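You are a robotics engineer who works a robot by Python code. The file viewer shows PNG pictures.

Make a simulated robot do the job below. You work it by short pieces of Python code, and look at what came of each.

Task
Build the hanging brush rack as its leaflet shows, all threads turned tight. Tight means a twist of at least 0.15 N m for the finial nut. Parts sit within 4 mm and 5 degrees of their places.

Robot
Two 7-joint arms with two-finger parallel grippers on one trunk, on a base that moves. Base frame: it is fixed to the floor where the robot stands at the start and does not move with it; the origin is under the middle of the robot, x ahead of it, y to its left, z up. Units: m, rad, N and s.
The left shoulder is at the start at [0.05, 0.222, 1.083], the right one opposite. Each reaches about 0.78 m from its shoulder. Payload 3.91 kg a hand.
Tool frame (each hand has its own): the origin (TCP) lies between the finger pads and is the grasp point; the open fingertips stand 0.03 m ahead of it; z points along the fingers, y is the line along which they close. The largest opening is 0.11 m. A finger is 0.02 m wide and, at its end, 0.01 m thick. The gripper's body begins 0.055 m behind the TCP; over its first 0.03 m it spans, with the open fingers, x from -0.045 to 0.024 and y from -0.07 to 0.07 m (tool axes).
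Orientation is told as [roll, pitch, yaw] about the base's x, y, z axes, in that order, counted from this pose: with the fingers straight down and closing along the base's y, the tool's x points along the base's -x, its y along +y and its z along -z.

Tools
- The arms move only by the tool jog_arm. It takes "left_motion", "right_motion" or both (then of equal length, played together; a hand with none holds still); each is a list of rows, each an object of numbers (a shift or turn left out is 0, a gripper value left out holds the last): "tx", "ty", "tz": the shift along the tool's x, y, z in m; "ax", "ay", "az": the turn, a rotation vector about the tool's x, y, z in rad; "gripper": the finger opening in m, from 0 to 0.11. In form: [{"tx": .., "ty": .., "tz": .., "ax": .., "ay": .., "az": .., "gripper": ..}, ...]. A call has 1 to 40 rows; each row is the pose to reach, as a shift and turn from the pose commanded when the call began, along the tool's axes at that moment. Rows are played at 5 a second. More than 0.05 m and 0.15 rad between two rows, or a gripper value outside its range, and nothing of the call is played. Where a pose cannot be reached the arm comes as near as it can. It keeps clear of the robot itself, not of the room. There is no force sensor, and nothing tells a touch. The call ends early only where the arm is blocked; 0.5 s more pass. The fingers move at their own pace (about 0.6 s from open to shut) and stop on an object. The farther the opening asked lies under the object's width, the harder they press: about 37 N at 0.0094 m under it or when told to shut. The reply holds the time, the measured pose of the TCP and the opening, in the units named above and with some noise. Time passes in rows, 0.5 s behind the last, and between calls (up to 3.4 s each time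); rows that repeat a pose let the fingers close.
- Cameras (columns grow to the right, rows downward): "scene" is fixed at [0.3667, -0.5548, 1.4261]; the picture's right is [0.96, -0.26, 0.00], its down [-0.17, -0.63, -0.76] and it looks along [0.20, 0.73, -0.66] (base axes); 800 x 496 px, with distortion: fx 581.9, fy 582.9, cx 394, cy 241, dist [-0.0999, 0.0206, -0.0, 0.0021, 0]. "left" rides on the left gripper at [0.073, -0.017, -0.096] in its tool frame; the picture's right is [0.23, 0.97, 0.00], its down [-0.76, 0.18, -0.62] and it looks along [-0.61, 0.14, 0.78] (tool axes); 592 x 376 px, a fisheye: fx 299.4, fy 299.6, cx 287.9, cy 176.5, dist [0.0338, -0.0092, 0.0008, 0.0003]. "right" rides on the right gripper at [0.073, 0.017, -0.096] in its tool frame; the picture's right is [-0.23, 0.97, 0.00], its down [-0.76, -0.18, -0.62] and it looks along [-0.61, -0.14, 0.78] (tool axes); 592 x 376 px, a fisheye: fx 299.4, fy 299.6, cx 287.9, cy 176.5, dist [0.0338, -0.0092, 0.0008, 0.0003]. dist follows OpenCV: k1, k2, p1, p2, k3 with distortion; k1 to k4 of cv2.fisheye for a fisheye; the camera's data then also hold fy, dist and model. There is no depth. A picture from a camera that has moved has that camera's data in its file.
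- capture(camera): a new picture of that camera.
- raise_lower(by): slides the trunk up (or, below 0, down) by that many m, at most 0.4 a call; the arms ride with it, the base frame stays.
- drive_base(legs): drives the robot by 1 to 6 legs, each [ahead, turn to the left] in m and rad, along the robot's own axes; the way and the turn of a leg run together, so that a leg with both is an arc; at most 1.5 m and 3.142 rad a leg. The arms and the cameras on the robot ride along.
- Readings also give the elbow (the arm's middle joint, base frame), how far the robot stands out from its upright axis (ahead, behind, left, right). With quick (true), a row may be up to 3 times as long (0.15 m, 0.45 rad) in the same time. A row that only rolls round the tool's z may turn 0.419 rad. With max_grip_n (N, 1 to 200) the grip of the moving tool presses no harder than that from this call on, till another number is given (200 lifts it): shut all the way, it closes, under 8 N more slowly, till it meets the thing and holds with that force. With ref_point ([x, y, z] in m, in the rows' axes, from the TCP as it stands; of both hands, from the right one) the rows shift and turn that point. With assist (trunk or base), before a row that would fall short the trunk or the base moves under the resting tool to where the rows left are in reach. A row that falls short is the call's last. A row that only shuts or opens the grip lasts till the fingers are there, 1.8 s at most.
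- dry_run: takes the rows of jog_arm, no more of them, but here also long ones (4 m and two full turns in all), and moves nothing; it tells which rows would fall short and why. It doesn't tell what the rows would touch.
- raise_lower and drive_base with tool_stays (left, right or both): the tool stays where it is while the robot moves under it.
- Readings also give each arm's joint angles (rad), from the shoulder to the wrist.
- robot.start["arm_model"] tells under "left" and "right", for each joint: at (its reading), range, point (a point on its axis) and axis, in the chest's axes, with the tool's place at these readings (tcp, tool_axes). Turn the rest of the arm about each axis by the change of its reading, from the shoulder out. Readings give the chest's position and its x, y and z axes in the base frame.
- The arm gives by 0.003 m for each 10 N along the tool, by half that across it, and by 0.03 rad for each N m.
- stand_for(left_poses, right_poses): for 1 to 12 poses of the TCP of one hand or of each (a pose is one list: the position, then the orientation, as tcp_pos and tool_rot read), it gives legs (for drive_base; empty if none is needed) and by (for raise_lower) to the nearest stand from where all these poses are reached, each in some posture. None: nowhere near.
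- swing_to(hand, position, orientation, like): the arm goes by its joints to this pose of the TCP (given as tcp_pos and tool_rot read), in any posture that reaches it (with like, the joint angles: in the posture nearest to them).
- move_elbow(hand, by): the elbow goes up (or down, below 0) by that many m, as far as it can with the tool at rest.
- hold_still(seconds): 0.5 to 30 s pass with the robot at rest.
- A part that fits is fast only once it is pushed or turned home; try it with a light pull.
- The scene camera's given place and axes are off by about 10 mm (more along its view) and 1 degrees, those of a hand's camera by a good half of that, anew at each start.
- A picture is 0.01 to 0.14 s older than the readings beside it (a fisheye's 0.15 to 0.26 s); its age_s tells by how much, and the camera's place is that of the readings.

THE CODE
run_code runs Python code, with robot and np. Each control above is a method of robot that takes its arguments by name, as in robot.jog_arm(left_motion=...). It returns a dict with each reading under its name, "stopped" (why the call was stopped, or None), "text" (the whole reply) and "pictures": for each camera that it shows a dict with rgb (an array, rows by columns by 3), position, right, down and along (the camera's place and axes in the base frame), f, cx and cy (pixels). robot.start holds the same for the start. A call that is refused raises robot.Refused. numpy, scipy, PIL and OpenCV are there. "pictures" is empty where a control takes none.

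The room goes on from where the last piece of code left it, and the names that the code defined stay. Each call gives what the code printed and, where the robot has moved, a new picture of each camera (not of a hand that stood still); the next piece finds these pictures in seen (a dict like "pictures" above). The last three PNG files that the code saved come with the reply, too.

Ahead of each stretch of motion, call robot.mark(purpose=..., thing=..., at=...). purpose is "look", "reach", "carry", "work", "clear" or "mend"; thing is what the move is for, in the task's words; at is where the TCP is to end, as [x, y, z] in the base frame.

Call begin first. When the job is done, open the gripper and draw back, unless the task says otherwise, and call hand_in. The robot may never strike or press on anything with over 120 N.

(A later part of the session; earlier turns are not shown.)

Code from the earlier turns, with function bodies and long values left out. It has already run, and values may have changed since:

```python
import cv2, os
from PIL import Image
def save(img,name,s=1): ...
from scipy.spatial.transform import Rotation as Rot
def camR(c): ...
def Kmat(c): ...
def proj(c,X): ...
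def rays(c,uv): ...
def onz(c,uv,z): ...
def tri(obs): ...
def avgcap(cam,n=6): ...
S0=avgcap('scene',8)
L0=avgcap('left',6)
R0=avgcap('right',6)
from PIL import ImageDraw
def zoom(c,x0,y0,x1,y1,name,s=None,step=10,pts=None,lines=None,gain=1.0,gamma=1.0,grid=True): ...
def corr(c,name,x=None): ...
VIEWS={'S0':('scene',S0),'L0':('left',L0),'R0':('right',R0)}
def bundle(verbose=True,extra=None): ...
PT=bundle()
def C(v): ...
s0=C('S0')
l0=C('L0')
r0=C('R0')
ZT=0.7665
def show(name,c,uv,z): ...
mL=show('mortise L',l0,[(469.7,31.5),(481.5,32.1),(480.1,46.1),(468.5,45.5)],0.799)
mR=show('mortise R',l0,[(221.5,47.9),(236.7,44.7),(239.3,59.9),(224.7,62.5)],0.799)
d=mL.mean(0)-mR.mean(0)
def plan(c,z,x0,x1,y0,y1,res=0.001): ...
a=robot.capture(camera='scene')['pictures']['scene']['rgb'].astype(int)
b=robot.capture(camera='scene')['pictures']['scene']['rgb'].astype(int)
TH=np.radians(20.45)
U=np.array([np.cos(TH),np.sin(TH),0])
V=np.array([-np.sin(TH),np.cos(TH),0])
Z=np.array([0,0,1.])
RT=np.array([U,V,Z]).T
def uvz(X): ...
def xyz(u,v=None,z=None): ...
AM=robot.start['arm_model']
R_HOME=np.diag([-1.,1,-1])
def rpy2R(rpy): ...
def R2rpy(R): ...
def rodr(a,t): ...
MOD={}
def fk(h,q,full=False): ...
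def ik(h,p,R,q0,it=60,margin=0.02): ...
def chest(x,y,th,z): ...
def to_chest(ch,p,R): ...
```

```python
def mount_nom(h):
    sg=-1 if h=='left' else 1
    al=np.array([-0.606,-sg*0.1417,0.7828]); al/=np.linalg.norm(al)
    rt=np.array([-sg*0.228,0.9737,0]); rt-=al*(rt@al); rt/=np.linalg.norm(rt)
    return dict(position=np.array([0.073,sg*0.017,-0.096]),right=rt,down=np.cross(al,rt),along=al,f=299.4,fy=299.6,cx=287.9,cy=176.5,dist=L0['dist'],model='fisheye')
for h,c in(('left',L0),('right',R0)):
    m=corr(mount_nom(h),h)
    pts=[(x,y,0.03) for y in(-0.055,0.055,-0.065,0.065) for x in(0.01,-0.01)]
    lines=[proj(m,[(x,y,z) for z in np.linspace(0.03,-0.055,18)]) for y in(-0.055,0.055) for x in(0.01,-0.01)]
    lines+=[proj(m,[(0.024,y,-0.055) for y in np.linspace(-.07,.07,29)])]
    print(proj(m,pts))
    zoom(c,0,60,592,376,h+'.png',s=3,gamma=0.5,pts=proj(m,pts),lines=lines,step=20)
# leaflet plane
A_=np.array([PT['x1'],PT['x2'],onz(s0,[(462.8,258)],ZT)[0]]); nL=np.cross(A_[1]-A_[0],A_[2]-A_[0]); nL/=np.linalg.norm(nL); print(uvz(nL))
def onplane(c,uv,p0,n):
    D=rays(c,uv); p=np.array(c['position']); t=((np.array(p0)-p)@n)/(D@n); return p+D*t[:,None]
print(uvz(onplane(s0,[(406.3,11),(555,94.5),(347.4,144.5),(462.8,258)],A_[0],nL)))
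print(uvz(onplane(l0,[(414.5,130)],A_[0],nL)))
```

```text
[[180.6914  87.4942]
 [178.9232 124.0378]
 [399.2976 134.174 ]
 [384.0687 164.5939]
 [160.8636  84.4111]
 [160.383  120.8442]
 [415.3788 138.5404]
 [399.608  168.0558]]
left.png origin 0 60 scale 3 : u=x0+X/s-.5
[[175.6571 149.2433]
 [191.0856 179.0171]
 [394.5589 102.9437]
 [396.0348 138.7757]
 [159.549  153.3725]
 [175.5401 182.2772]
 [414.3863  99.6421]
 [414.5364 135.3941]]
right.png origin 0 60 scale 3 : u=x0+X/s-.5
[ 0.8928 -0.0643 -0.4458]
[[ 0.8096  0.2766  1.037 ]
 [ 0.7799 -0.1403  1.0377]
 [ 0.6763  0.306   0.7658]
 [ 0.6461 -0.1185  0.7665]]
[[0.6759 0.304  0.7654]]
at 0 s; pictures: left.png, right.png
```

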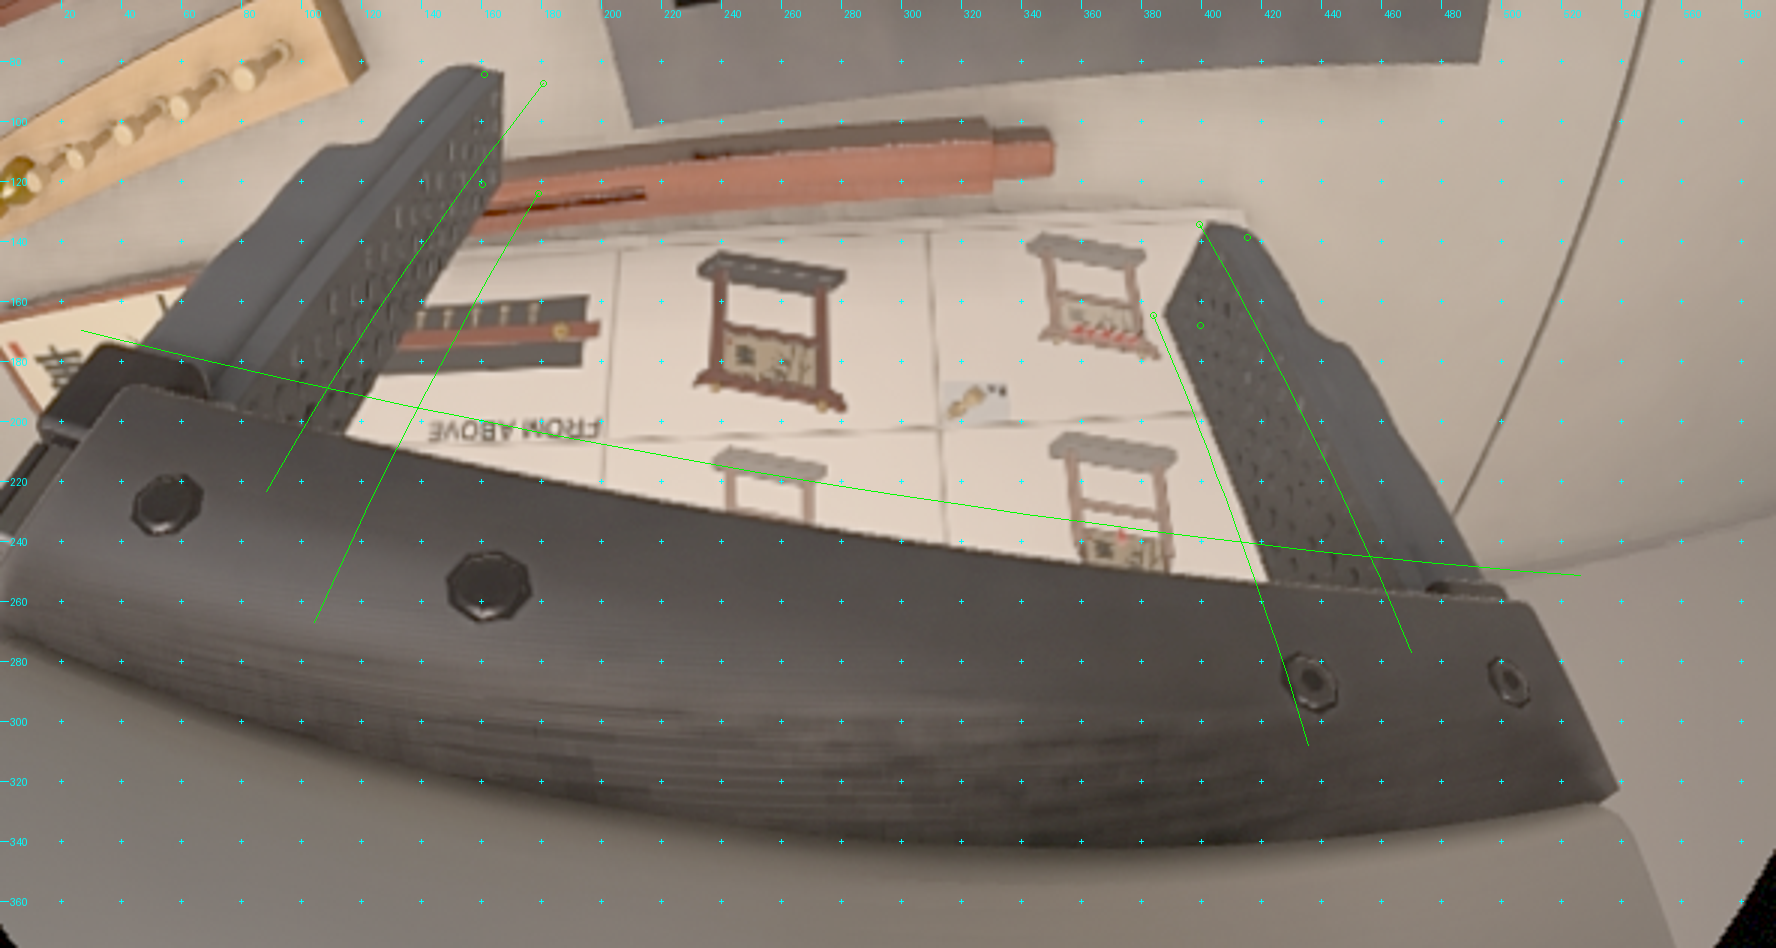

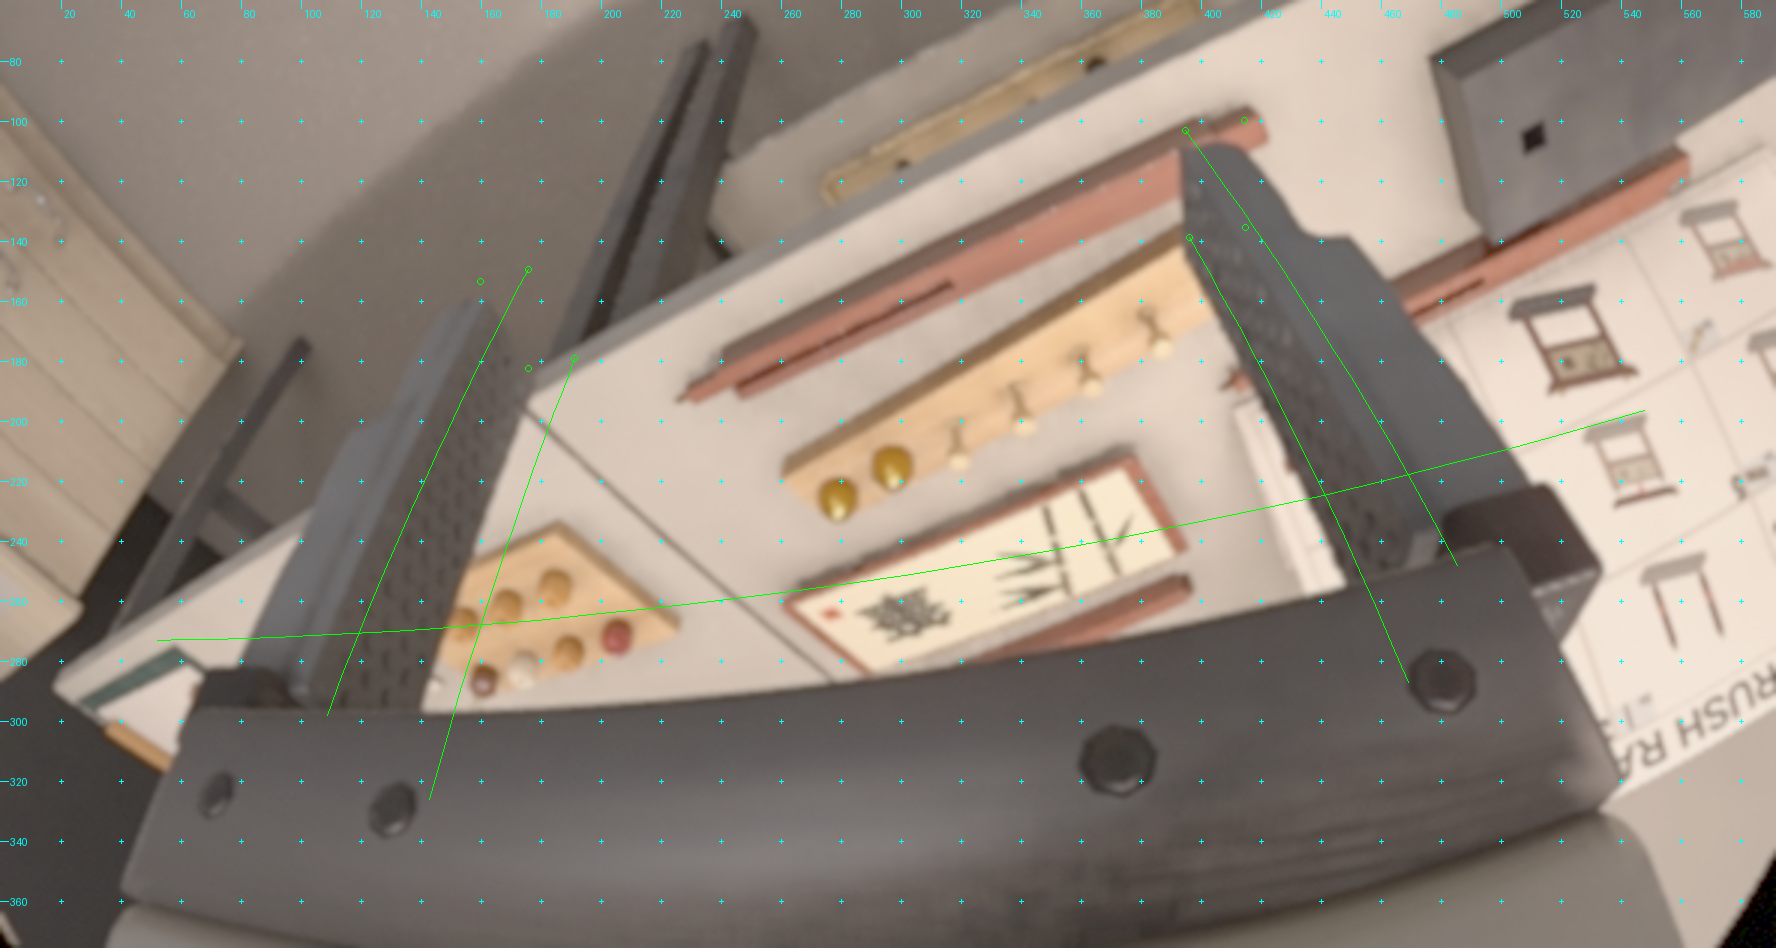

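```python
def Rtool(zdir,xdir):
    z=xyz(np.array(zdir,float)); z/=np.linalg.norm(z); x=xyz(np.array(xdir,float)); x=x-z*(x@z); x/=np.linalg.norm(x)
    return np.array([x,np.cross(z,x),z]).T
def pose6(p,R): return [float(a) for a in np.r_[p,R2rpy(R)]]
tests={'beam':(xyz(0.909,-0.17,0.80),Rtool((0,0,-1),(0,-1,0))),
'beam+':(xyz(0.909,-0.17,0.80),Rtool((0,0,-1),(0,1,0))),
'beamtilt':(xyz(0.90,-0.17,0.80),Rtool((0.26,0,-1),(0,-1,0))),
'rail':(xyz(0.789,-0.325,0.80),Rtool((0,0,-1),(0,-1,0))),
'panel':(xyz(0.68,-0.312,0.80),Rtool((0,0,-1),(0,-1,0)))}
for k,(p,R) in tests.items():
    for h in('right','left'):
        try:
            r=robot.stand_for(**{h+'_poses':[pose6(p,R)]}); print(k,h,{a:b for a,b in r.items() if a not in('pictures','text','stopped')})
        except Exception as e: print(k,h,e)
print(r['text'])
```

```text
beam right {'legs': [[0.0, 0.785], [0.2121, 0.0], [0.0, 0.262]], 'by': -0.1}
beam left {'legs': [[0.0, -0.588], [0.2704, 0.0], [0.0, -0.459]], 'by': -0.1}
beam+ right {'legs': [[0.0, 0.785], [0.2121, 0.0], [0.0, 0.262]], 'by': -0.1}
beam+ left {'legs': [[0.0, -0.588], [0.2704, 0.0], [0.0, -0.459]], 'by': -0.1}
beamtilt right {'legs': [[0.0, 0.785], [0.2121, 0.0], [0.0, 0.262]], 'by': -0.1}
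beamtilt left {'legs': [[0.0, -0.588], [0.2704, 0.0], [0.0, -0.459]], 'by': -0.1}
rail right {'legs': [[0.0, -0.588], [0.2704, 0.0], [0.0, 1.635]], 'by': 0.0}
rail left {'legs': [[0.0, -0.588], [0.2704, 0.0], [0.0, 0.065]], 'by': -0.1}
panel right {'legs': [[0.15, 0.0], [0.0, 0.524]], 'by': 0.0}
panel left {'legs': [[0.0, -0.588], [0.2704, 0.0], [0.0, 0.326]], 'by': 0.0}
legs: [[0.0, -0.588], [0.2704, 0.0], [0.0, 0.326]]
by: 0.0
at 0 s; pictures: scene
```

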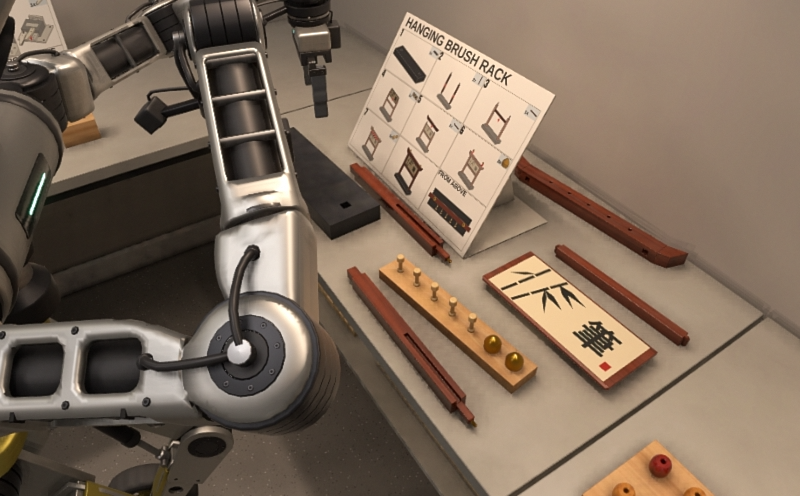

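```python
def legs_end(legs,x=0,y=0,th=0):
    for a,t in legs:
        if abs(t)<1e-6: x+=a*np.cos(th); y+=a*np.sin(th)
        else: x+=a/t*(np.sin(th+t)-np.sin(th)); y+=a/t*(np.cos(th)-np.cos(th+t)); th+=t
    return x,y,th
def ask(**kw):
    try:
        r=robot.stand_for(**kw)
        if r.get('legs') is None: print('none',r['text'][:100]); return
        x,y,th=legs_end(r['legs']); print('stand uv',uvz([x,y,0])[:2],'heading',round(np.degrees(th-TH),1),'by',r['by'])
    except Exception as e: print('exc',e)
Rd=Rtool((0,0,-1),(0,-1,0))
for u in(0.93,0.96,1.0,1.05,1.1):
    print(u,end=' '); ask(right_poses=[pose6(xyz(u,-0.17,0.9),Rd)])
for u in(0.68,0.72,0.76,0.8,0.85,0.9):
    print('both',u,end=' '); ask(right_poses=[pose6(xyz(u,-0.25,0.85),Rd)],left_poses=[pose6(xyz(u-0.05,0.2,0.95),Rd)])
```

```text
0.93 stand uv [ 0.1584 -0.2191] heading 69.6 by 0.0
0.96 none legs: None
by: None
1.0 none legs: None
by: None
1.05 none legs: None
by: None
1.1 none legs: None
by: None
both 0.68 stand uv [0.193 0.088] heading -5.5 by 0.0
both 0.72 stand uv [0.193 0.088] heading 9.5 by 0.0
both 0.76 stand uv [0.193 0.088] heading -5.5 by 0.0
both 0.8 none legs: None
by: None
both 0.85 none legs: None
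by: None
both 0.9 none legs: None
by: None
at 0 s; pictures: scene
```

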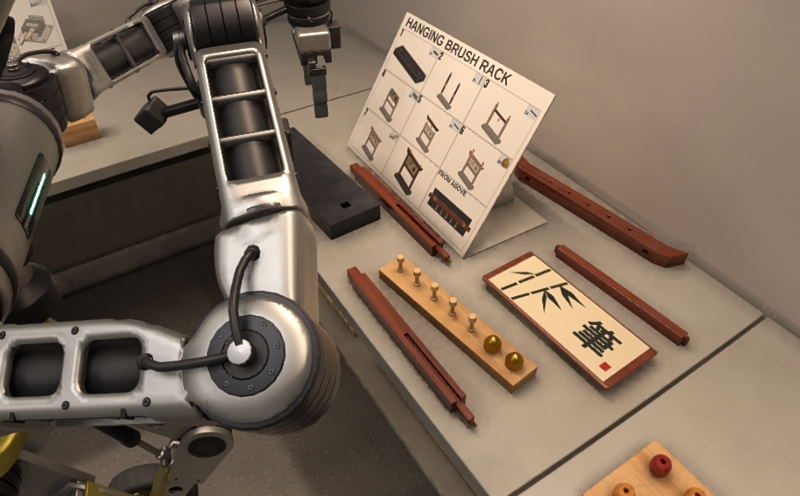

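```python
def sd(a): return np.sin(np.radians(a))
def cd(a): return np.cos(np.radians(a))
def tipPose(tip,zd,xd):
    R=Rtool(zd,xd); return xyz(np.array(tip,float))-0.03*R[:,2],R
a=30; b=25
KEY={
'pickA':('right',)+tipPose((0.461,-0.195,ZT+.007),(0,sd(a),-cd(a)),(0,-1,0)),
'insA':('right',)+tipPose((0.539,0.360,0.799+0.125),(0,cd(a),-sd(a)),(0,0,1)),
'pickB':('left',)+tipPose((0.621,-0.01,ZT+.007),(0.14,sd(a),-cd(a)),(0,-1,0)),
'insB':('left',)+tipPose((0.539,0.082,0.799+0.195),(0,-cd(a),-sd(a)),(0,0,1)),
'rail':('right',)+tipPose((0.789,-0.325,ZT+.006),(0,sd(b),-cd(b)),(0,-1,0)),
'panel':('right',)+tipPose((0.68,-0.312,ZT+.008),(0,sd(b),-cd(b)),(0,-1,0)),
'beam':('right',)+tipPose((0.909,-0.16,ZT+.007),(0.2,sd(b),-cd(b)),(0,-1,0)),
'insHi':('right',)+tipPose((0.545,0.221,1.13),(cd(b),sd(b),0),(0,-1,0)),
'insLo':('right',)+tipPose((0.545,0.221,0.95),(cd(b),sd(b),0),(0,-1,0)),
'nutpick':('right',)+tipPose((0.548,-0.33,ZT+.02),(0,0,-1),(-1,0,0)),
'nutR':('right',)+tipPose((0.539,0.0856,1.1),(0,0,-1),(-1,0,0)),
'nutL':('right',)+tipPose((0.539,0.356,1.1),(0,0,-1),(-1,0,0)),
}
def stand(u,v,hd,z): 
    p=xyz(u,v,0); return chest(p[0],p[1],TH+np.radians(hd),z)
rng=np.random.default_rng(0)
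def sols(h,p,R,ch,n=14):
    pc,Rc=to_chest(ch,p,R); out=[]
    for i in range(n):
        q0=MOD[h]['at']+rng.normal(0,1,7)*np.array([.6,.5,.6,.3,1.2,.8,1.5])*(i>0)
        q,e=ik(h,pc,Rc,q0,it=40)
        if e<1e-3:
            m=np.min(np.minimum(q-MOD[h]['rng'][:,0],MOD[h]['rng'][:,1]-q)); out.append((m,q))
    return sorted(out,key=lambda t:-t[0])
for st in[(0.15,0,10,1.083),(0.15,0,20,1.083),(0.17,0,28,1.083),(0.17,0,35,1.083)]:
    ch=stand(*st); print(st)
    for k,(h,p,R) in KEY.items():
        c2=ch if not k.startswith('nut') or k=='nutpick' else stand(*st[:3],1.23)
        w=to_chest(c2,p-0.19*R[:,2],R)[0]; dist=np.linalg.norm(w-MOD[h]['pt'][1])
        s=sols(h,p,R,c2,8)
        print('  ',k,'wrist',w.round(2),round(dist,3), (round(s[0][0],2),s[0][1].round(2)) if s else None)
print(proj(s0,[r0['position']]))
```

```text
(0.15, 0, 10, 1.083)
   pickA wrist [ 0.25 -0.35 -0.12] 0.27 (np.float64(0.19), array([ 1.5 ,  1.65, -2.02,  2.32, -1.5 ,  0.82,  2.25]))
   insA wrist [ 0.41  0.1  -0.05] 0.487 (np.float64(0.3), array([ 1.21, -0.11, -1.29,  1.32, -1.92,  0.73, -0.1 ]))
   pickB wrist [ 0.41 -0.19 -0.12] 0.565 None
   insB wrist [0.43 0.2  0.02] 0.382 (np.float64(0.65), array([ 1.32,  0.81, -1.18,  1.86,  2.2 , -1.05,  2.28]))
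   rail wrist [ 0.56 -0.52 -0.11] 0.599 None
   panel wrist [ 0.45 -0.49 -0.11] 0.495 (np.float64(0.78), array([ 1.46,  1.19, -1.79,  1.27, -1.05,  1.17,  1.66]))
   beam wrist [ 0.66 -0.37 -0.11] 0.64 None
   insHi wrist [0.21 0.09 0.05] 0.358 (np.float64(0.26), array([ 2.19, -0.15, -1.77,  1.97, -2.59,  1.65, -2.68]))
   insLo wrist [ 0.21  0.09 -0.13] 0.379 (np.float64(0.25), array([ 0.38, -0.15, -1.22,  1.87,  2.17,  1.21,  2.55]))
   nutpick wrist [ 0.33 -0.39 -0.08] 0.341 (np.float64(0.48), array([ 1.56,  1.52, -1.82,  2.04, -1.7 ,  1.33, -2.44]))
   nutR wrist [0.4  0.02 0.09] 0.432 (np.float64(0.53), array([ 2.19,  0.13, -2.  ,  1.63, -0.95,  1.27, -1.71]))
   nutL wrist [0.44 0.28 0.09] 0.648 None
(0.15, 0, 20, 1.083)
   pickA wrist [ 0.19 -0.39 -0.12] 0.25 (np.float64(0.07), array([-0.41,  2.25, -0.71,  2.4 , -2.45, -0.19, -2.93]))
   insA wrist [ 0.42  0.03 -0.05] 0.451 (np.float64(0.56), array([ 1.39,  0.16, -1.5 ,  1.52, -1.97,  0.56,  0.25]))
   pickB wrist [ 0.37 -0.26 -0.12] 0.595 None
   insB wrist [0.46 0.12 0.02] 0.421 (np.float64(0.69), array([ 1.33,  0.54, -1.18,  1.68,  2.18, -1.14,  2.23]))
   rail wrist [ 0.46 -0.61 -0.11] 0.574 (np.float64(0.52), array([ 1.29,  1.02, -1.52,  0.55, -1.04,  1.42,  1.36]))
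   panel wrist [ 0.36 -0.56 -0.11] 0.472 (np.float64(0.83), array([ 0.93,  1.49, -1.24,  1.41, -1.11,  1.18,  1.67]))
   beam wrist [ 0.59 -0.48 -0.11] 0.607 None
   insHi wrist [0.23 0.05 0.05] 0.331 (np.float64(0.33), array([ 2.38, -0.07, -1.92,  2.08, -2.41,  1.66, -2.5 ]))
   insLo wrist [ 0.23  0.05 -0.13] 0.354 (np.float64(0.43), array([ 0.68,  0.05, -1.38,  1.98, -0.83, -1.58, -0.39]))
   nutpick wrist [ 0.26 -0.45 -0.08] 0.317 (np.float64(0.38), array([ 1.65,  1.85, -1.91,  2.14, -1.74,  1.35, -2.48]))
   nutR wrist [ 0.39 -0.05  0.09] 0.395 (np.float64(0.55), array([ 2.2 ,  0.36, -2.01,  1.8 , -1.02,  1.29, -1.56]))
   nutL wrist [0.49 0.2  0.09] 0.615 None
(0.17, 0, 28, 1.083)
   pickA wrist [ 0.11 -0.41 -0.12] 0.228 (np.float64(0.03), array([ 1.06,  2.2 , -1.92,  2.48, -1.41,  0.55,  1.97]))
   insA wrist [ 0.41 -0.02 -0.05] 0.41 (np.float64(0.64), array([ 1.18,  0.31, -1.28,  1.73, -2.23,  0.78,  0.35]))
   pickB wrist [ 0.32 -0.3  -0.12] 0.6 None
   insB wrist [0.45 0.07 0.02] 0.433 (np.float64(0.63), array([ 1.39,  0.39, -1.26,  1.62,  2.23, -1.14,  2.18]))
   rail wrist [ 0.35 -0.66 -0.11] 0.542 (np.float64(0.22), array([ 0.42,  0.98,  0.26,  0.92, -2.01,  1.79,  1.47]))
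   panel wrist [ 0.26 -0.6  -0.11] 0.443 (np.float64(0.24), array([-0.76,  2.32, -0.74,  1.57, -2.54, -0.87, -2.6 ]))
   beam wrist [ 0.5  -0.55 -0.11] 0.565 (np.float64(0.66), array([ 0.97,  0.83, -0.56,  0.69,  1.32, -1.32, -1.53]))
   insHi wrist [0.22 0.03 0.05] 0.306 (np.float64(0.29), array([ 2.5 , -0.05, -1.97,  2.18, -2.25,  1.72, -2.38]))
   insLo wrist [ 0.22  0.03 -0.13] 0.33 (np.float64(0.04), array([ 2.01, -0.35, -2.32,  2.08, -2.5 ,  1.97, -2.04]))
   nutpick wrist [ 0.18 -0.47 -0.08] 0.289 (np.float64(0.26), array([ 0.99,  2.12, -1.55,  2.25, -1.64,  1.02, -2.5 ]))
   nutR wrist [ 0.37 -0.1   0.09] 0.351 (np.float64(0.34), array([ 1.79,  0.61, -1.51,  1.99, -1.32,  1.67, -1.25]))
   nutL wrist [0.49 0.14 0.09] 0.58 None
(0.17, 0, 35, 1.083)
   pickA wrist [ 0.06 -0.42 -0.12] 0.228 (np.float64(0.03), array([-1.06,  0.19,  1.03,  2.48, -1.7 ,  1.59,  1.85]))
   insA wrist [ 0.4  -0.07 -0.05] 0.383 (np.float64(0.66), array([ 1.63,  0.49, -1.8 ,  1.86,  0.75, -0.49, -2.18]))
   pickB wrist [ 0.28 -0.34 -0.12] 0.617 None
   insB wrist [0.46 0.01 0.02] 0.46 (np.float64(0.61), array([ 1.85,  0.21, -1.88,  1.48, -0.19,  0.97, -1.47]))
   rail wrist [ 0.27 -0.7  -0.11] 0.534 (np.float64(0.77), array([ 0.89,  1.58, -1.37,  0.99, -0.82,  1.23,  1.37]))
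   panel wrist [ 0.19 -0.62 -0.11] 0.438 (np.float64(0.62), array([ 0.71,  1.95, -1.47,  1.59, -0.65,  0.89,  1.35]))
   beam wrist [ 0.43 -0.6  -0.11] 0.548 (np.float64(0.83), array([ 0.88,  1.14, -0.84,  0.87, -1.44,  1.17,  1.67]))
   insHi wrist [0.22 0.   0.05] 0.285 (np.float64(0.24), array([ 2.54,  0.02, -2.02,  2.26, -2.18,  1.77, -2.34]))
   insLo wrist [ 0.22  0.   -0.13] 0.311 (np.float64(0.03), array([ 2.1 , -0.37, -2.4 ,  2.16, -2.32,  1.95, -1.86]))
   nutpick wrist [ 0.12 -0.49 -0.08] 0.285 (np.float64(0.25), array([ 1.06,  2.31, -1.7 ,  2.27, -1.63,  0.96, -2.58]))
   nutR wrist [ 0.35 -0.14  0.09] 0.325 (np.float64(0.41), array([ 2.13,  0.75, -1.88,  2.11, -1.18,  1.45, -1.26]))
   nutL wrist [0.51 0.08 0.09] 0.555 (np.float64(0.22), array([ 1.76, -0.18, -1.56,  0.8 , -1.42,  1.68, -1.54]))
[[167.6315 132.422 ]]
at 0 s; pictures: none, as the robot has not moved
```

```python
for st in[(0.16,0.0,0,1.083),(0.16,0.03,0,1.083),(0.16,0.05,-5,1.083),(0.16,-0.03,5,1.083),(0.16,-0.06,10,1.083),(0.16,0.08,-10,1.083)]:
    ch=stand(*st); print(st)
    for k in['pickA','insA','pickB','insB']:
        h,p,R=KEY[k]
        w=to_chest(ch,p-0.19*R[:,2],R)[0]; dist=np.linalg.norm(w-MOD[h]['pt'][1])
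        s=sols(h,p,R,ch,12)
        print('  ',k,'wrist',w.round(2),round(dist,3), (round(float(s[0][0]),2),s[0][1].round(2)) if s else None)
```

```text
(0.16, 0.0, 0, 1.083)
   pickA wrist [ 0.3  -0.3  -0.12] 0.29 (0.27, array([ 0.83,  1.37, -1.25,  2.25, -1.54,  0.96,  2.3 ]))
   insA wrist [ 0.38  0.17 -0.05] 0.514 (0.1, array([ 1.37, -0.31, -1.51,  1.15, -1.59,  0.57, -0.24]))
   pickB wrist [ 0.43 -0.12 -0.12] 0.525 (0.11, array([ 1.37, -0.19, -1.74,  1.06,  1.18, -1.82,  2.89]))
   insB wrist [0.38 0.27 0.02] 0.333 (0.44, array([ 1.53,  1.16, -1.45,  2.07,  2.36, -0.87,  2.22]))
(0.16, 0.03, 0, 1.083)
   pickA wrist [ 0.3  -0.34 -0.12] 0.3 (0.06, array([ 1.94, -0.34,  2.44,  2.21,  1.61,  1.29, -0.15]))
   insA wrist [ 0.38  0.14 -0.05] 0.491 (0.2, array([ 1.57, -0.2 , -1.74,  1.29, -1.34,  0.37, -0.21]))
   pickB wrist [ 0.43 -0.15 -0.12] 0.545 (0.09, array([ 1.26, -0.31, -1.57,  0.9 ,  0.96, -1.9 ,  2.8 ]))
   insB wrist [0.38 0.24 0.02] 0.33 (0.43, array([ 1.37,  1.06, -1.26,  2.08,  2.2 , -0.88,  2.39]))
(0.16, 0.05, -5, 1.083)
   pickA wrist [ 0.33 -0.33 -0.12] 0.323 (0.4, array([ 1.49,  1.35, -1.93,  2.11, -1.33,  0.91,  2.05]))
   insA wrist [ 0.37  0.15 -0.05] 0.493 (0.17, array([ 1.41, -0.23, -1.57,  1.28, -1.49,  0.54, -0.28]))
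   pickB wrist [ 0.44 -0.13 -0.12] 0.542 (0.12, array([ 1.31, -0.26, -1.64,  0.92,  1.08, -1.88,  2.88]))
   insB wrist [0.36 0.25 0.02] 0.311 (0.35, array([ 1.85,  1.15, -1.81,  2.16,  2.39, -0.66,  2.28]))
(0.16, -0.03, 5, 1.083)
   pickA wrist [ 0.28 -0.3  -0.12] 0.267 (0.18, array([ 1.21,  1.43, -1.7 ,  2.33, -1.62,  0.83,  2.45]))
   insA wrist [ 0.39  0.17 -0.05] 0.521 (0.1, array([ 1.36, -0.31, -1.48,  1.09, -1.66,  0.58, -0.19]))
   pickB wrist [ 0.42 -0.13 -0.12] 0.523 (0.17, array([ 1.36, -0.21, -1.72,  1.08,  1.13, -1.82,  2.83]))
   insB wrist [0.4  0.27 0.02] 0.358 (0.54, array([ 1.27,  1.05, -1.13,  1.97,  2.28, -1.06,  2.23]))
(0.16, -0.06, 10, 1.083)
   pickA wrist [ 0.25 -0.29 -0.12] 0.247 (0.1, array([ 0.69,  1.46, -1.2 ,  2.41, -1.76,  0.84,  2.61]))
   insA wrist [ 0.41  0.16 -0.05] 0.53 (0.08, array([ 1.6 , -0.32, -1.8 ,  1.03, -1.25,  0.34, -0.2 ]))
   pickB wrist [ 0.41 -0.13 -0.12] 0.522 (0.13, array([ 1.54, -0.28, -1.99,  1.08,  1.41, -1.62,  2.83]))
   insB wrist [0.43 0.26 0.02] 0.384 (0.54, array([ 1.3 ,  0.97, -1.16,  1.85,  2.32, -1.15,  2.14]))
(0.16, 0.08, -10, 1.083)
   pickA wrist [ 0.36 -0.33 -0.12] 0.351 (0.52, array([ 0.68,  1.22, -0.96,  2.  , -1.44,  1.23,  1.99]))
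   insA wrist [ 0.36  0.15 -0.05] 0.488 (0.16, array([ 1.32, -0.24, -1.47,  1.31, -1.54,  0.65, -0.37]))
   pickB wrist [ 0.46 -0.12 -0.12] 0.547 (0.1, array([ 1.3 , -0.25, -1.6 ,  0.88,  1.06, -1.9 ,  2.9 ]))
   insB wrist [0.34 0.26 0.02] 0.292 (0.28, array([ 1.73,  1.2 , -1.67,  2.24,  2.2 , -0.63,  2.49]))
at 0 s; pictures: none, as the robot has not moved
```

```python
from scipy.ndimage import uniform_filter1d
HANDS=('left','right')
ST={'r':robot.start}
CMD={'left':[np.array([0.4498,0.3251,1.0093]),R_HOME.copy()],'right':[np.array([0.338,-0.0459,1.051]),R_HOME.copy()]}
GRIP={'left':0.11,'right':0.11}
LOG=[]
def curchest(r=None):
    r=r or ST['r']; return np.array(r['chest position'],float),np.array(r['chest axes'],float).T
def meas(h,r=None):
    r=r or ST['r']; return np.array(r[h+'_tcp_pos'],float),rpy2R(r[h+'_tool_rot'])
def measfk(h,r=None):
    r=r or ST['r']; ch=curchest(r); p,R=fk(h,r[h+'_joint angles']); return ch[0]+ch[1]@p,ch[1]@R
def rv(R): return Rot.from_matrix(R).as_rotvec()
def report(r=None,hands=HANDS):
    r=r or ST['r']; print('t',r.get('clock'),'stopped',r['stopped'],'base',r['robot x, y, heading'],'chest',r['chest position'])
    for h in hands:
        p,R=meas(h,r); pf,Rf=measfk(h,r)
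        print(h,'uvz',uvz(p),'meas-cmd mm',(uvz(p-CMD[h][0])*1e3).round(1),'mrad',(uvz(rv(R@CMD[h][1].T))*1e3).round(1),'| fk-cmd',(uvz(pf-CMD[h][0])*1e3).round(1),(uvz(rv(Rf@CMD[h][1].T))*1e3).round(1),'w',r[h+'_width'])
        print('   q',r[h+'_joint angles'],'elbow',uvz(r[h+'_elbow']).round(3))
def mkpath(h,wps,start=None,g0=None,smooth=2.0):
    """wps: list of dict(p,R,g,v,w,n). returns list of (p,R,g) rows"""
    p,R=start or CMD[h]; g=GRIP[h] if g0 is None else g0; K=20
    Ps=[p]; Q=[Rot.from_matrix(R).as_quat()]; G=[g]
    for w in wps:
        p1=np.array(w.get('p',p),float); R1=w.get('R',R); g1=w.get('g',g); d=rv(R1@R.T)
        n=max(np.linalg.norm(p1-p)/w.get('v',0.04),np.linalg.norm(d)/w.get('w',0.13),w.get('n',0)); m=max(1,int(np.ceil(n*K)))
        for t in np.arange(1,m+1)/m:
            Ps.append(p+(p1-p)*t); q=Rot.from_matrix(Rot.from_rotvec(d*t).as_matrix()@R).as_quat(); Q.append(q if q@Q[-1]>0 else -q); G.append(g+(g1-g)*t)
        p,R,g=p1,R1,g1
    A=np.c_[Ps,Q,G]; W=max(1,int(smooth*K))|1
    A=np.r_[np.repeat(A[:1],W//2,0),A,np.repeat(A[-1:],W//2,0)]; A=uniform_filter1d(A,W,axis=0,mode='nearest')
    N=int(np.ceil((len(A)-1)/K)); return resample(A,N)
def resample(A,N):
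    ts=np.linspace(0,len(A)-1,N+1)[1:]; B=np.array([np.interp(ts,np.arange(len(A)),A[:,j]) for j in range(8)]).T
    return [(b[:3],Rot.from_quat(b[3:7]).as_matrix(),float(np.clip(b[7],0,0.11))) for b in B]
def stretch(h,path,N):
    rows=[(CMD[h][0],CMD[h][1],GRIP[h])]+path; Q=[]
    for p,R,g in rows:
        q=Rot.from_matrix(R).as_quat(); Q.append(q if not Q or q@Q[-1]>0 else -q)
    return resample(np.c_[[r[0] for r in rows],Q,[r[2] for r in rows]],N)
def torows(h,path,base=None):
    p0,R0=base or CMD[h]; out=[]; gl=GRIP[h]
    for p,R,g in path:
        t=R0.T@(p-p0); a=rv(R0.T@R); row=dict(zip(('tx','ty','tz','ax','ay','az'),[round(float(x),6) for x in np.r_[t,a]]))
        if abs(g-gl)>1e-6: row['gripper']=round(g,5); gl=g
        out.append(row)
    return out
def pad(paths):
    N=max(len(p) for p in paths.values()); return {h:p+[p[-1]]*(N-len(p)) for h,p in paths.items()}
def dry(**paths):
    paths=pad(paths); N=len(next(iter(paths.values()))); idx=np.unique(np.linspace(0,N-1,min(N,40)).round().astype(int))
    r=robot.dry_run(**{h+'_motion':torows(h,[p[i] for i in idx]) for h,p in paths.items()}); print('dry',N,'rows:',r['text'][:900]); return r
def go(opts=None,quiet=False,**paths):
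    paths=pad(paths); N=len(next(iter(paths.values()))); i=0
    while i<N:
        n=min(40,N-i)
        r=robot.jog_arm(**{h+'_motion':torows(h,p[i:i+n]) for h,p in paths.items()},**(opts or {}))
        ST['r']=r; LOG.append({k:v for k,v in r.items() if k!='pictures'})
        for h,p in paths.items(): CMD[h]=[p[i+n-1][0].copy(),p[i+n-1][1].copy()]; GRIP[h]=p[i+n-1][2]
        i+=n
        if r['stopped']: print('STOPPED',r['text']); break
    if not quiet: report(r,tuple(paths))
    return r
def ride(fn,**kw):
    c0=curchest(); r=fn(**kw); ST['r']=r; LOG.append({k:v for k,v in r.items() if k!='pictures'}); c1=curchest(r)
    dR=c1[1]@c0[1].T
    for h in HANDS:
        if kw.get('tool_stays') in(h,'both'): continue
        CMD[h]=[c1[0]+dR@(CMD[h][0]-c0[0]),dR@CMD[h][1]]
    report(r); return r
def mark(purpose,thing,at): robot.mark(purpose=purpose,thing=thing,at=[round(float(a),4) for a in at])
# ---- clearance model (boxes in base frame)
def box(c,half,R=None): return dict(c=np.array(c,float),h=np.array(half,float),R=np.eye(3) if R is None else R)
def Rz(d): return Rot.from_euler('z',np.radians(d)).as_matrix()
def sdf(b,X):
    q=np.abs((X-b['c'])@b['R'])-b['h']; return np.linalg.norm(np.maximum(q,0),axis=1)+np.minimum(q.max(1),0)
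def boxpts(lo,hi,d=0.008):
    g=[np.linspace(a,b,max(2,int(np.ceil((b-a)/d))+1)) for a,b in zip(lo,hi)]; X=np.stack(np.meshgrid(*g,indexing='ij'),-1).reshape(-1,3)
    return X[(np.isclose(X,lo)|np.isclose(X,hi)).any(1)]
def handpts(h,w):
    sg=-1 if h=='left' else 1; o={}
    f=np.r_[boxpts((-.01,w/2,0.0),(.01,w/2+.01,.03),.005),boxpts((-.01,w/2,-.055),(.01,w/2+.016,0.0))]
    o['finger']=np.r_[f,f*[1,-1,1]]
    o['body']=np.r_[boxpts((-.045,-.068,-.085),(.024,.068,-.055)),boxpts((-.055,-.05,-.135),(.03,.05,-.085),.015)]
    m=mount_nom(h); o['cam']=np.r_[m['position']+boxpts((-.016,-.016,-.04),(.016,.016,0),.016)@camR(m).T,np.linspace((0.03,0,-.14),(0.09,sg*.02,-.125),5)]
    t=np.linspace(0,2*np.pi,12,endpoint=False); o['wrist']=np.array([(.045*np.cos(a),.045*np.sin(a),z) for a in t for z in np.linspace(-.135,-.235,6)])
    return o
ENV={}
def setenv():
    ENV['table']=box(xyz(0.70,0,ZT-.02),(.27,1.2,.02),RT@Rz(-3))
    ENV['wall']=box(xyz(0.973+.1,0,1.2),(.1,1.5,1.2),RT@Rz(-3))
    ENV['slab']=box(xyz(0.5394,0.2208,ZT+.016),(.052,.17,.016),RT)
    Cn=xyz(np.array([[0.8096,0.2766,1.037],[0.7799,-0.1403,1.0377],[0.6763,0.306,0.7658],[0.6461,-0.1185,0.7665]])); ey=Cn[2]-Cn[3]; ey/=np.linalg.norm(ey); ez=np.cross(nL,ey)
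    ENV['leaflet']=box(Cn.mean(0)+nL*0.002,(.002,.213,.153),np.array([nL,ey,ez]).T)
    ENV['holder']=box(xyz(0.540,-0.218,ZT+.009),(.022,.146,.009),RT@Rz(4.3))
    ENV['pegs']=box(xyz(0.540,-0.22,ZT+.03),(.012,.13,.02),RT@Rz(4.3))
    ENV['postA']=box(xyz(0.4605,-0.212,ZT+.011),(.011,.166,.011),RT@Rz(-3.5))
    ENV['postB']=box(xyz(0.624,0.045,ZT+.011),(.011,.166,.011),RT@Rz(-2.7))
    ENV['panel']=box(xyz(0.681,-0.312,ZT+.0095),(.052,.129,.0095),RT@Rz(-1))
    ENV['rail']=box(xyz(0.789,-0.325,ZT+.008),(.01,.129,.008),RT@Rz(1.2))
    ENV['beam']=box(xyz(0.91,-0.158,ZT+.013),(.016,.185,.013),RT@Rz(2.8))
setenv()
def follow(h,path,ch=None,q=None):
    ch=ch or curchest(); q=np.array(ST['r'][h+'_joint angles'] if q is None else q,float); out=[]; mid=MOD[h]['rng'].mean(1); hw=np.diff(MOD[h]['rng'],axis=1)[:,0]/2
    for p,R,g in path:
        pc,Rc=to_chest(ch,p,R); x=(q-mid)/hw
        q,e=ik(h,pc,Rc,q-0.15*x**7,margin=0.0); out.append((q.copy(),e))
    return out
def armpts(h,q,ch):
    _,_,pts,_=fk(h,q,True); pts=ch[0]+pts@ch[1].T
    return np.r_[np.linspace(pts[1],pts[3],10),np.linspace(pts[3],pts[5],12)],np.r_[np.full(10,.06),np.linspace(.06,.045,12)]
def check(h,path,held=None,skip=(),ch=None,q=None,thr=0.03,extra=None):
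    ch=ch or curchest(); fo=follow(h,path,ch,q); best={}
    for i,(p,R,g) in enumerate(path):
        parts={k:(p+v@R.T,0) for k,v in handpts(h,g).items()}; parts['arm']=armpts(h,fo[i][0],ch)
        if held is not None: parts['held']=(p+held@R.T,0)
        for k,(X,rad) in parts.items():
            for n,b in {**ENV,**(extra or {})}.items():
                if n in skip: continue
                d=float((sdf(b,X)-rad).min())
                if d<thr and d<best.get((k,n),(9,))[0]: best[(k,n)]=(d,i)
    print(h,len(path),'rows; near:',{f'{k}-{n}':(round(d*1e3,1),i) for (k,n),(d,i) in best.items()})
    print('   ik err max %.4f'%max(e for _,e in fo),'q end',fo[-1][0].round(2),'elbow',uvz(armpts(h,fo[-1][0],ch)[0][9]).round(3))
    return fo
def between(pathL,pathR,foL,foR,ch=None,heldL=None,heldR=None):
    from scipy.spatial import cKDTree
    ch=ch or curchest(); N=max(len(pathL),len(pathR)); out=[]
    for i in range(N):
        S={}
        for h,pa,fo,held in(('left',pathL,foL,heldL),('right',pathR,foR,heldR)):
            j=min(i,len(pa)-1); p,R,g=pa[j]; X=np.vstack(list(handpts(h,g).values())+([held] if held is not None else [])); S[h]=(p+X@R.T,armpts(h,fo[j][0],ch))
        tl=cKDTree(S['left'][0]); tr=cKDTree(S['right'][0])
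        d=min(tl.query(S['right'][0])[0].min(),(tl.query(S['right'][1][0])[0]-S['right'][1][1]).min(),(tr.query(S['left'][1][0])[0]-S['left'][1][1]).min(),
              (np.linalg.norm(S['left'][1][0][:,None]-S['right'][1][0][None],axis=2)-S['left'][1][1][:,None]-S['right'][1][1][None]).min())
        out.append(d)
    print('between arms min %.3f at row %d'%(min(out),int(np.argmin(out))))
# simulate at the planned stand
for st in[(0.16,0.0,15),(0.16,0.0,10),(0.16,0.02,12)]:
    ch=stand(*st,1.083); c0=curchest(); print(st)
    S={h:(ch[0]+ch[1]@(CMD[h][0]-c0[0]),ch[1]@CMD[h][1]) for h in HANDS}
    print({h:uvz(S[h][0]) for h in HANDS})
    Rb=Rz(-2.7)@Rtool((sd(5),sd(15),-cd(15)),(0,-1,0)); pb=xyz(0.6244,0.055,ZT+.006)-0.03*Rb[:,2]
    pl=mkpath('left',[dict(p=pb-0.07*Rb[:,2]+xyz(-.02,0,0),R=Rb,g=0.04),dict(p=pb,g=0.034,v=0.02)],start=S['left'])
    fl=check('left',pl,ch=ch)
    Ra=Rz(-3.5)@Rtool((0,sd(40),-cd(40)),(0,-1,0)); pa=xyz(0.455,-0.30,ZT+.009)-0.03*Ra[:,2]
    pr=mkpath('right',[dict(p=pa-0.07*Ra[:,2],R=Ra,g=0.045),dict(p=pa,v=0.02)],start=S['right'])
    fr=check('right',pr,ch=ch); between(pl,pr,fl,fr,ch)
```

```text
(0.16, 0.0, 15)
{'left': array([0.5103, 0.4304, 1.0092]), 'right': array([0.4984, 0.0431, 1.0509])}
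left 17 rows; near: {'finger-slab': (-1.9, 14), 'finger-postB': (0.3, 14), 'finger-table': (1.0, 16), 'finger-leaflet': (8.6, 16), 'body-leaflet': (14.1, 16)}
   ik err max 0.0000 q end [ 1.4  -0.16 -1.69  1.13  1.24 -1.59  2.6 ] elbow [0.444 0.236 1.03 ]
right 17 rows; near: {'finger-postA': (11.4, 16), 'finger-table': (2.6, 16)}
   ik err max 0.2911 q end [ 2.97  2.57 -2.57  2.51 -1.59  2.01 -3.  ] elbow [ 0.285 -0.374  0.84 ]
between arms min 0.205 at row 13
(0.16, 0.0, 10)
{'left': array([0.5465, 0.3983, 1.0092]), 'right': array([0.5008, 0.0135, 1.0509])}
left 17 rows; near: {'finger-slab': (-1.7, 14), 'finger-postB': (0.4, 14), 'finger-table': (1.0, 16), 'finger-leaflet': (8.6, 16), 'body-leaflet': (14.1, 16)}
   ik err max 0.0000 q end [ 1.4  -0.04 -1.68  1.25  1.24 -1.61  2.68] elbow [0.463 0.248 1.03 ]
right 17 rows; near: {'finger-postA': (11.4, 16), 'finger-table': (2.6, 16)}
   ik err max 0.2891 q end [ 2.97  2.57 -2.52  2.51 -1.38  2.01 -3.  ] elbow [ 0.252 -0.384  0.841]
between arms min 0.214 at row 4
(0.16, 0.02, 12)
{'left': array([0.5324, 0.4315, 1.0092]), 'right': array([0.5002, 0.0454, 1.0509])}
left 17 rows; near: {'finger-slab': (-1.8, 14), 'finger-postB': (0.3, 14), 'finger-table': (1.0, 16), 'finger-leaflet': (8.6, 16), 'body-leaflet': (14.1, 16)}
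   ik err max 0.0000 q end [ 1.4  -0.15 -1.69  1.14  1.25 -1.6   2.65] elbow [0.456 0.244 1.03 ]
right 17 rows; near: {'finger-postA': (11.4, 15), 'finger-table': (2.6, 16)}
   ik err max 0.2974 q end [ 2.97  2.57 -2.57  2.51 -1.46  2.01 -3.  ] elbow [ 0.266 -0.36   0.84 ]
between arms min 0.213 at row 4
at 0 s; pictures: none, as the robot has not moved
```

```python
mark('reach','post',xyz(0.622,0.024,0.80))
r=ride(robot.drive_base,legs=[[0.16,float(np.radians(31))]])
print(r['text'])
```

```text
t 2.1 stopped None base [0.1521, 0.0469, 0.536] chest [0.15, 0.0424, 1.0834]
left uvz [0.5424 0.3854 1.0079] meas-cmd mm [ 1.4 -1.  -1.7] mrad [-0.7 -1.2  0.4] | fk-cmd [-0.1 -0.2 -0.5] [-1.  -0.2 -0.6] w 0.1102
   q [1.48, 0.995, -1.058, 1.641, 1.55, -2.009, 0.628] elbow [0.297 0.48  1.074]
right uvz [0.4969 0.0011 1.0506] meas-cmd mm [ 0.7 -0.5 -0.7] mrad [-0.1  1.   1.4] | fk-cmd [-1.   0.2 -0.3] [-0.1  1.6  2.6] w 0.1102
   q [1.649, 0.342, -1.103, 1.904, -1.319, 2.007, -1.508] elbow [ 0.541 -0.257  1.118]
clock: 2.1
left_tcp_pos: [0.3736, 0.5506, 1.0079]
left_tool_rot: [-0.001, -0.001, 0.534]
left_width: 0.1102
left_joint angles: [1.48, 0.995, -1.058, 1.641, 1.55, -2.009, 0.628]
left_elbow: [0.1106, 0.5535, 1.0736]
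right_tcp_pos: [0.4652, 0.1746, 1.0506]
right_tool_rot: [0.0, 0.001, 0.535]
right_width: 0.1102
right_joint angles: [1.649, 0.342, -1.103, 1.904, -1.319, 2.007, -1.508]
right_elbow: [0.5965, -0.0516, 1.1176]
trunk travel left (down, up): [-0.325, 0.157]
robot x, y, heading: [0.1521, 0.0469, 0.536]
stands out: [0.498, 0.293, 0.532, 0.369]
chest position: [0.15, 0.0424, 1.0834]
chest axes: [[0.861, 0.5086, 0.0], [-0.5086, 0.861, -0.0001], [0.0, 0.0001, 1.0]]
at 2 s; pictures: scene, right, left
```

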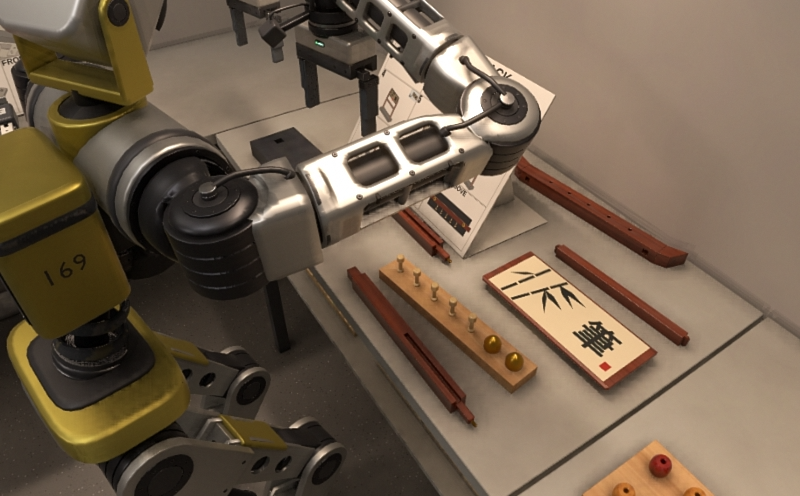

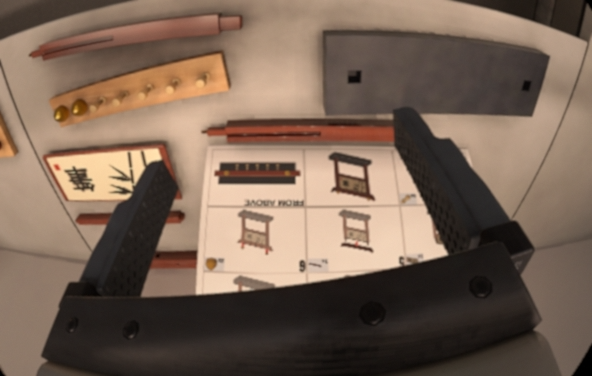

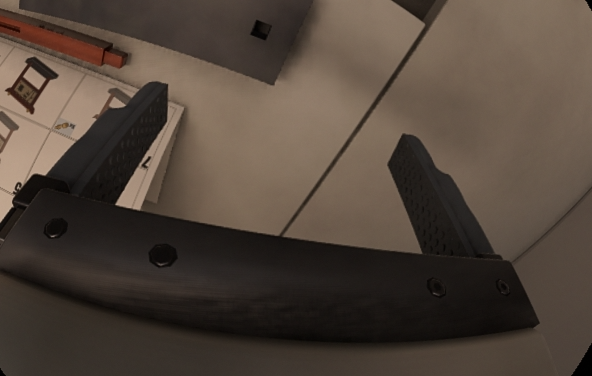

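```python
def grab(name,cam,n=4):
    c=avgcap(cam,n); c['rd']={k:v for k,v in ST['r'].items() if k not in('pictures','text')}; c['cmd']={h:(CMD[h][0].copy(),CMD[h][1].copy()) for h in HANDS}; c['cam']=cam
    VIEWS[name]=(cam,c); return c
for c,cam in((S0,'scene'),(L0,'left'),(R0,'right')):
    c['rd']={k:v for k,v in robot.start.items() if k not in('pictures','text','arm_model')}; c['cam']=cam
S1=grab('S1','scene'); L1=grab('L1','left'); R1=grab('R1','right')
for n in('L0','L1','R0','R1'):
    h,c=VIEWS[n]
    for f in(meas,measfk):
        p,R=f(h,c['rd']); print(n,f.__name__,R.T@(c['position']-p),rv(R.T@camR(c)@camR(mount_nom(h)).T)*1e3)
print(seen['left']['position'],L1['position'],seen['left']['along'],L1['along'])
zoom(R1,20,0,320,240,'a.png',gamma=0.7)
zoom(R1,300,10,592,240,'b.png',gamma=0.7)
zoom(L1,0,0,320,210,'c.png',gamma=0.6)
```

```text
L0 meas [ 0.0724 -0.018  -0.0942] [ 0.4304 -2.1748 -1.2692]
L0 measfk [ 0.0725 -0.0177 -0.0954] [-0.4985 -1.1731 -0.1139]
L1 meas [ 0.0742 -0.0169 -0.0959] [ 0.8301 -0.4876  1.4571]
L1 measfk [ 0.0729 -0.0181 -0.0946] [ 0.7531 -1.5207  0.4117]
R0 meas [ 0.0727  0.0184 -0.0968] [-1.8158 -0.864  -0.946 ]
R0 measfk [ 0.0726  0.0188 -0.0959] [ 0.1202  1.564  -0.9714]
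R1 meas [ 0.0726  0.0181 -0.0963] [-1.0112 -2.8605  0.4162]
R1 measfk [ 0.071   0.0173 -0.0959] [-0.8796 -3.4211  1.5437]
[0.3182 0.4983 1.1037] [0.3182 0.4983 1.1037] [ 0.4518  0.4291 -0.7822] [ 0.4518  0.4291 -0.7822]
a.png origin 20 0 scale 5 : u=x0+X/s-.5
b.png origin 300 10 scale 5 : u=x0+X/s-.5
c.png origin 0 0 scale 4 : u=x0+X/s-.5
at 2 s; pictures: a.png, b.png, c.png
```

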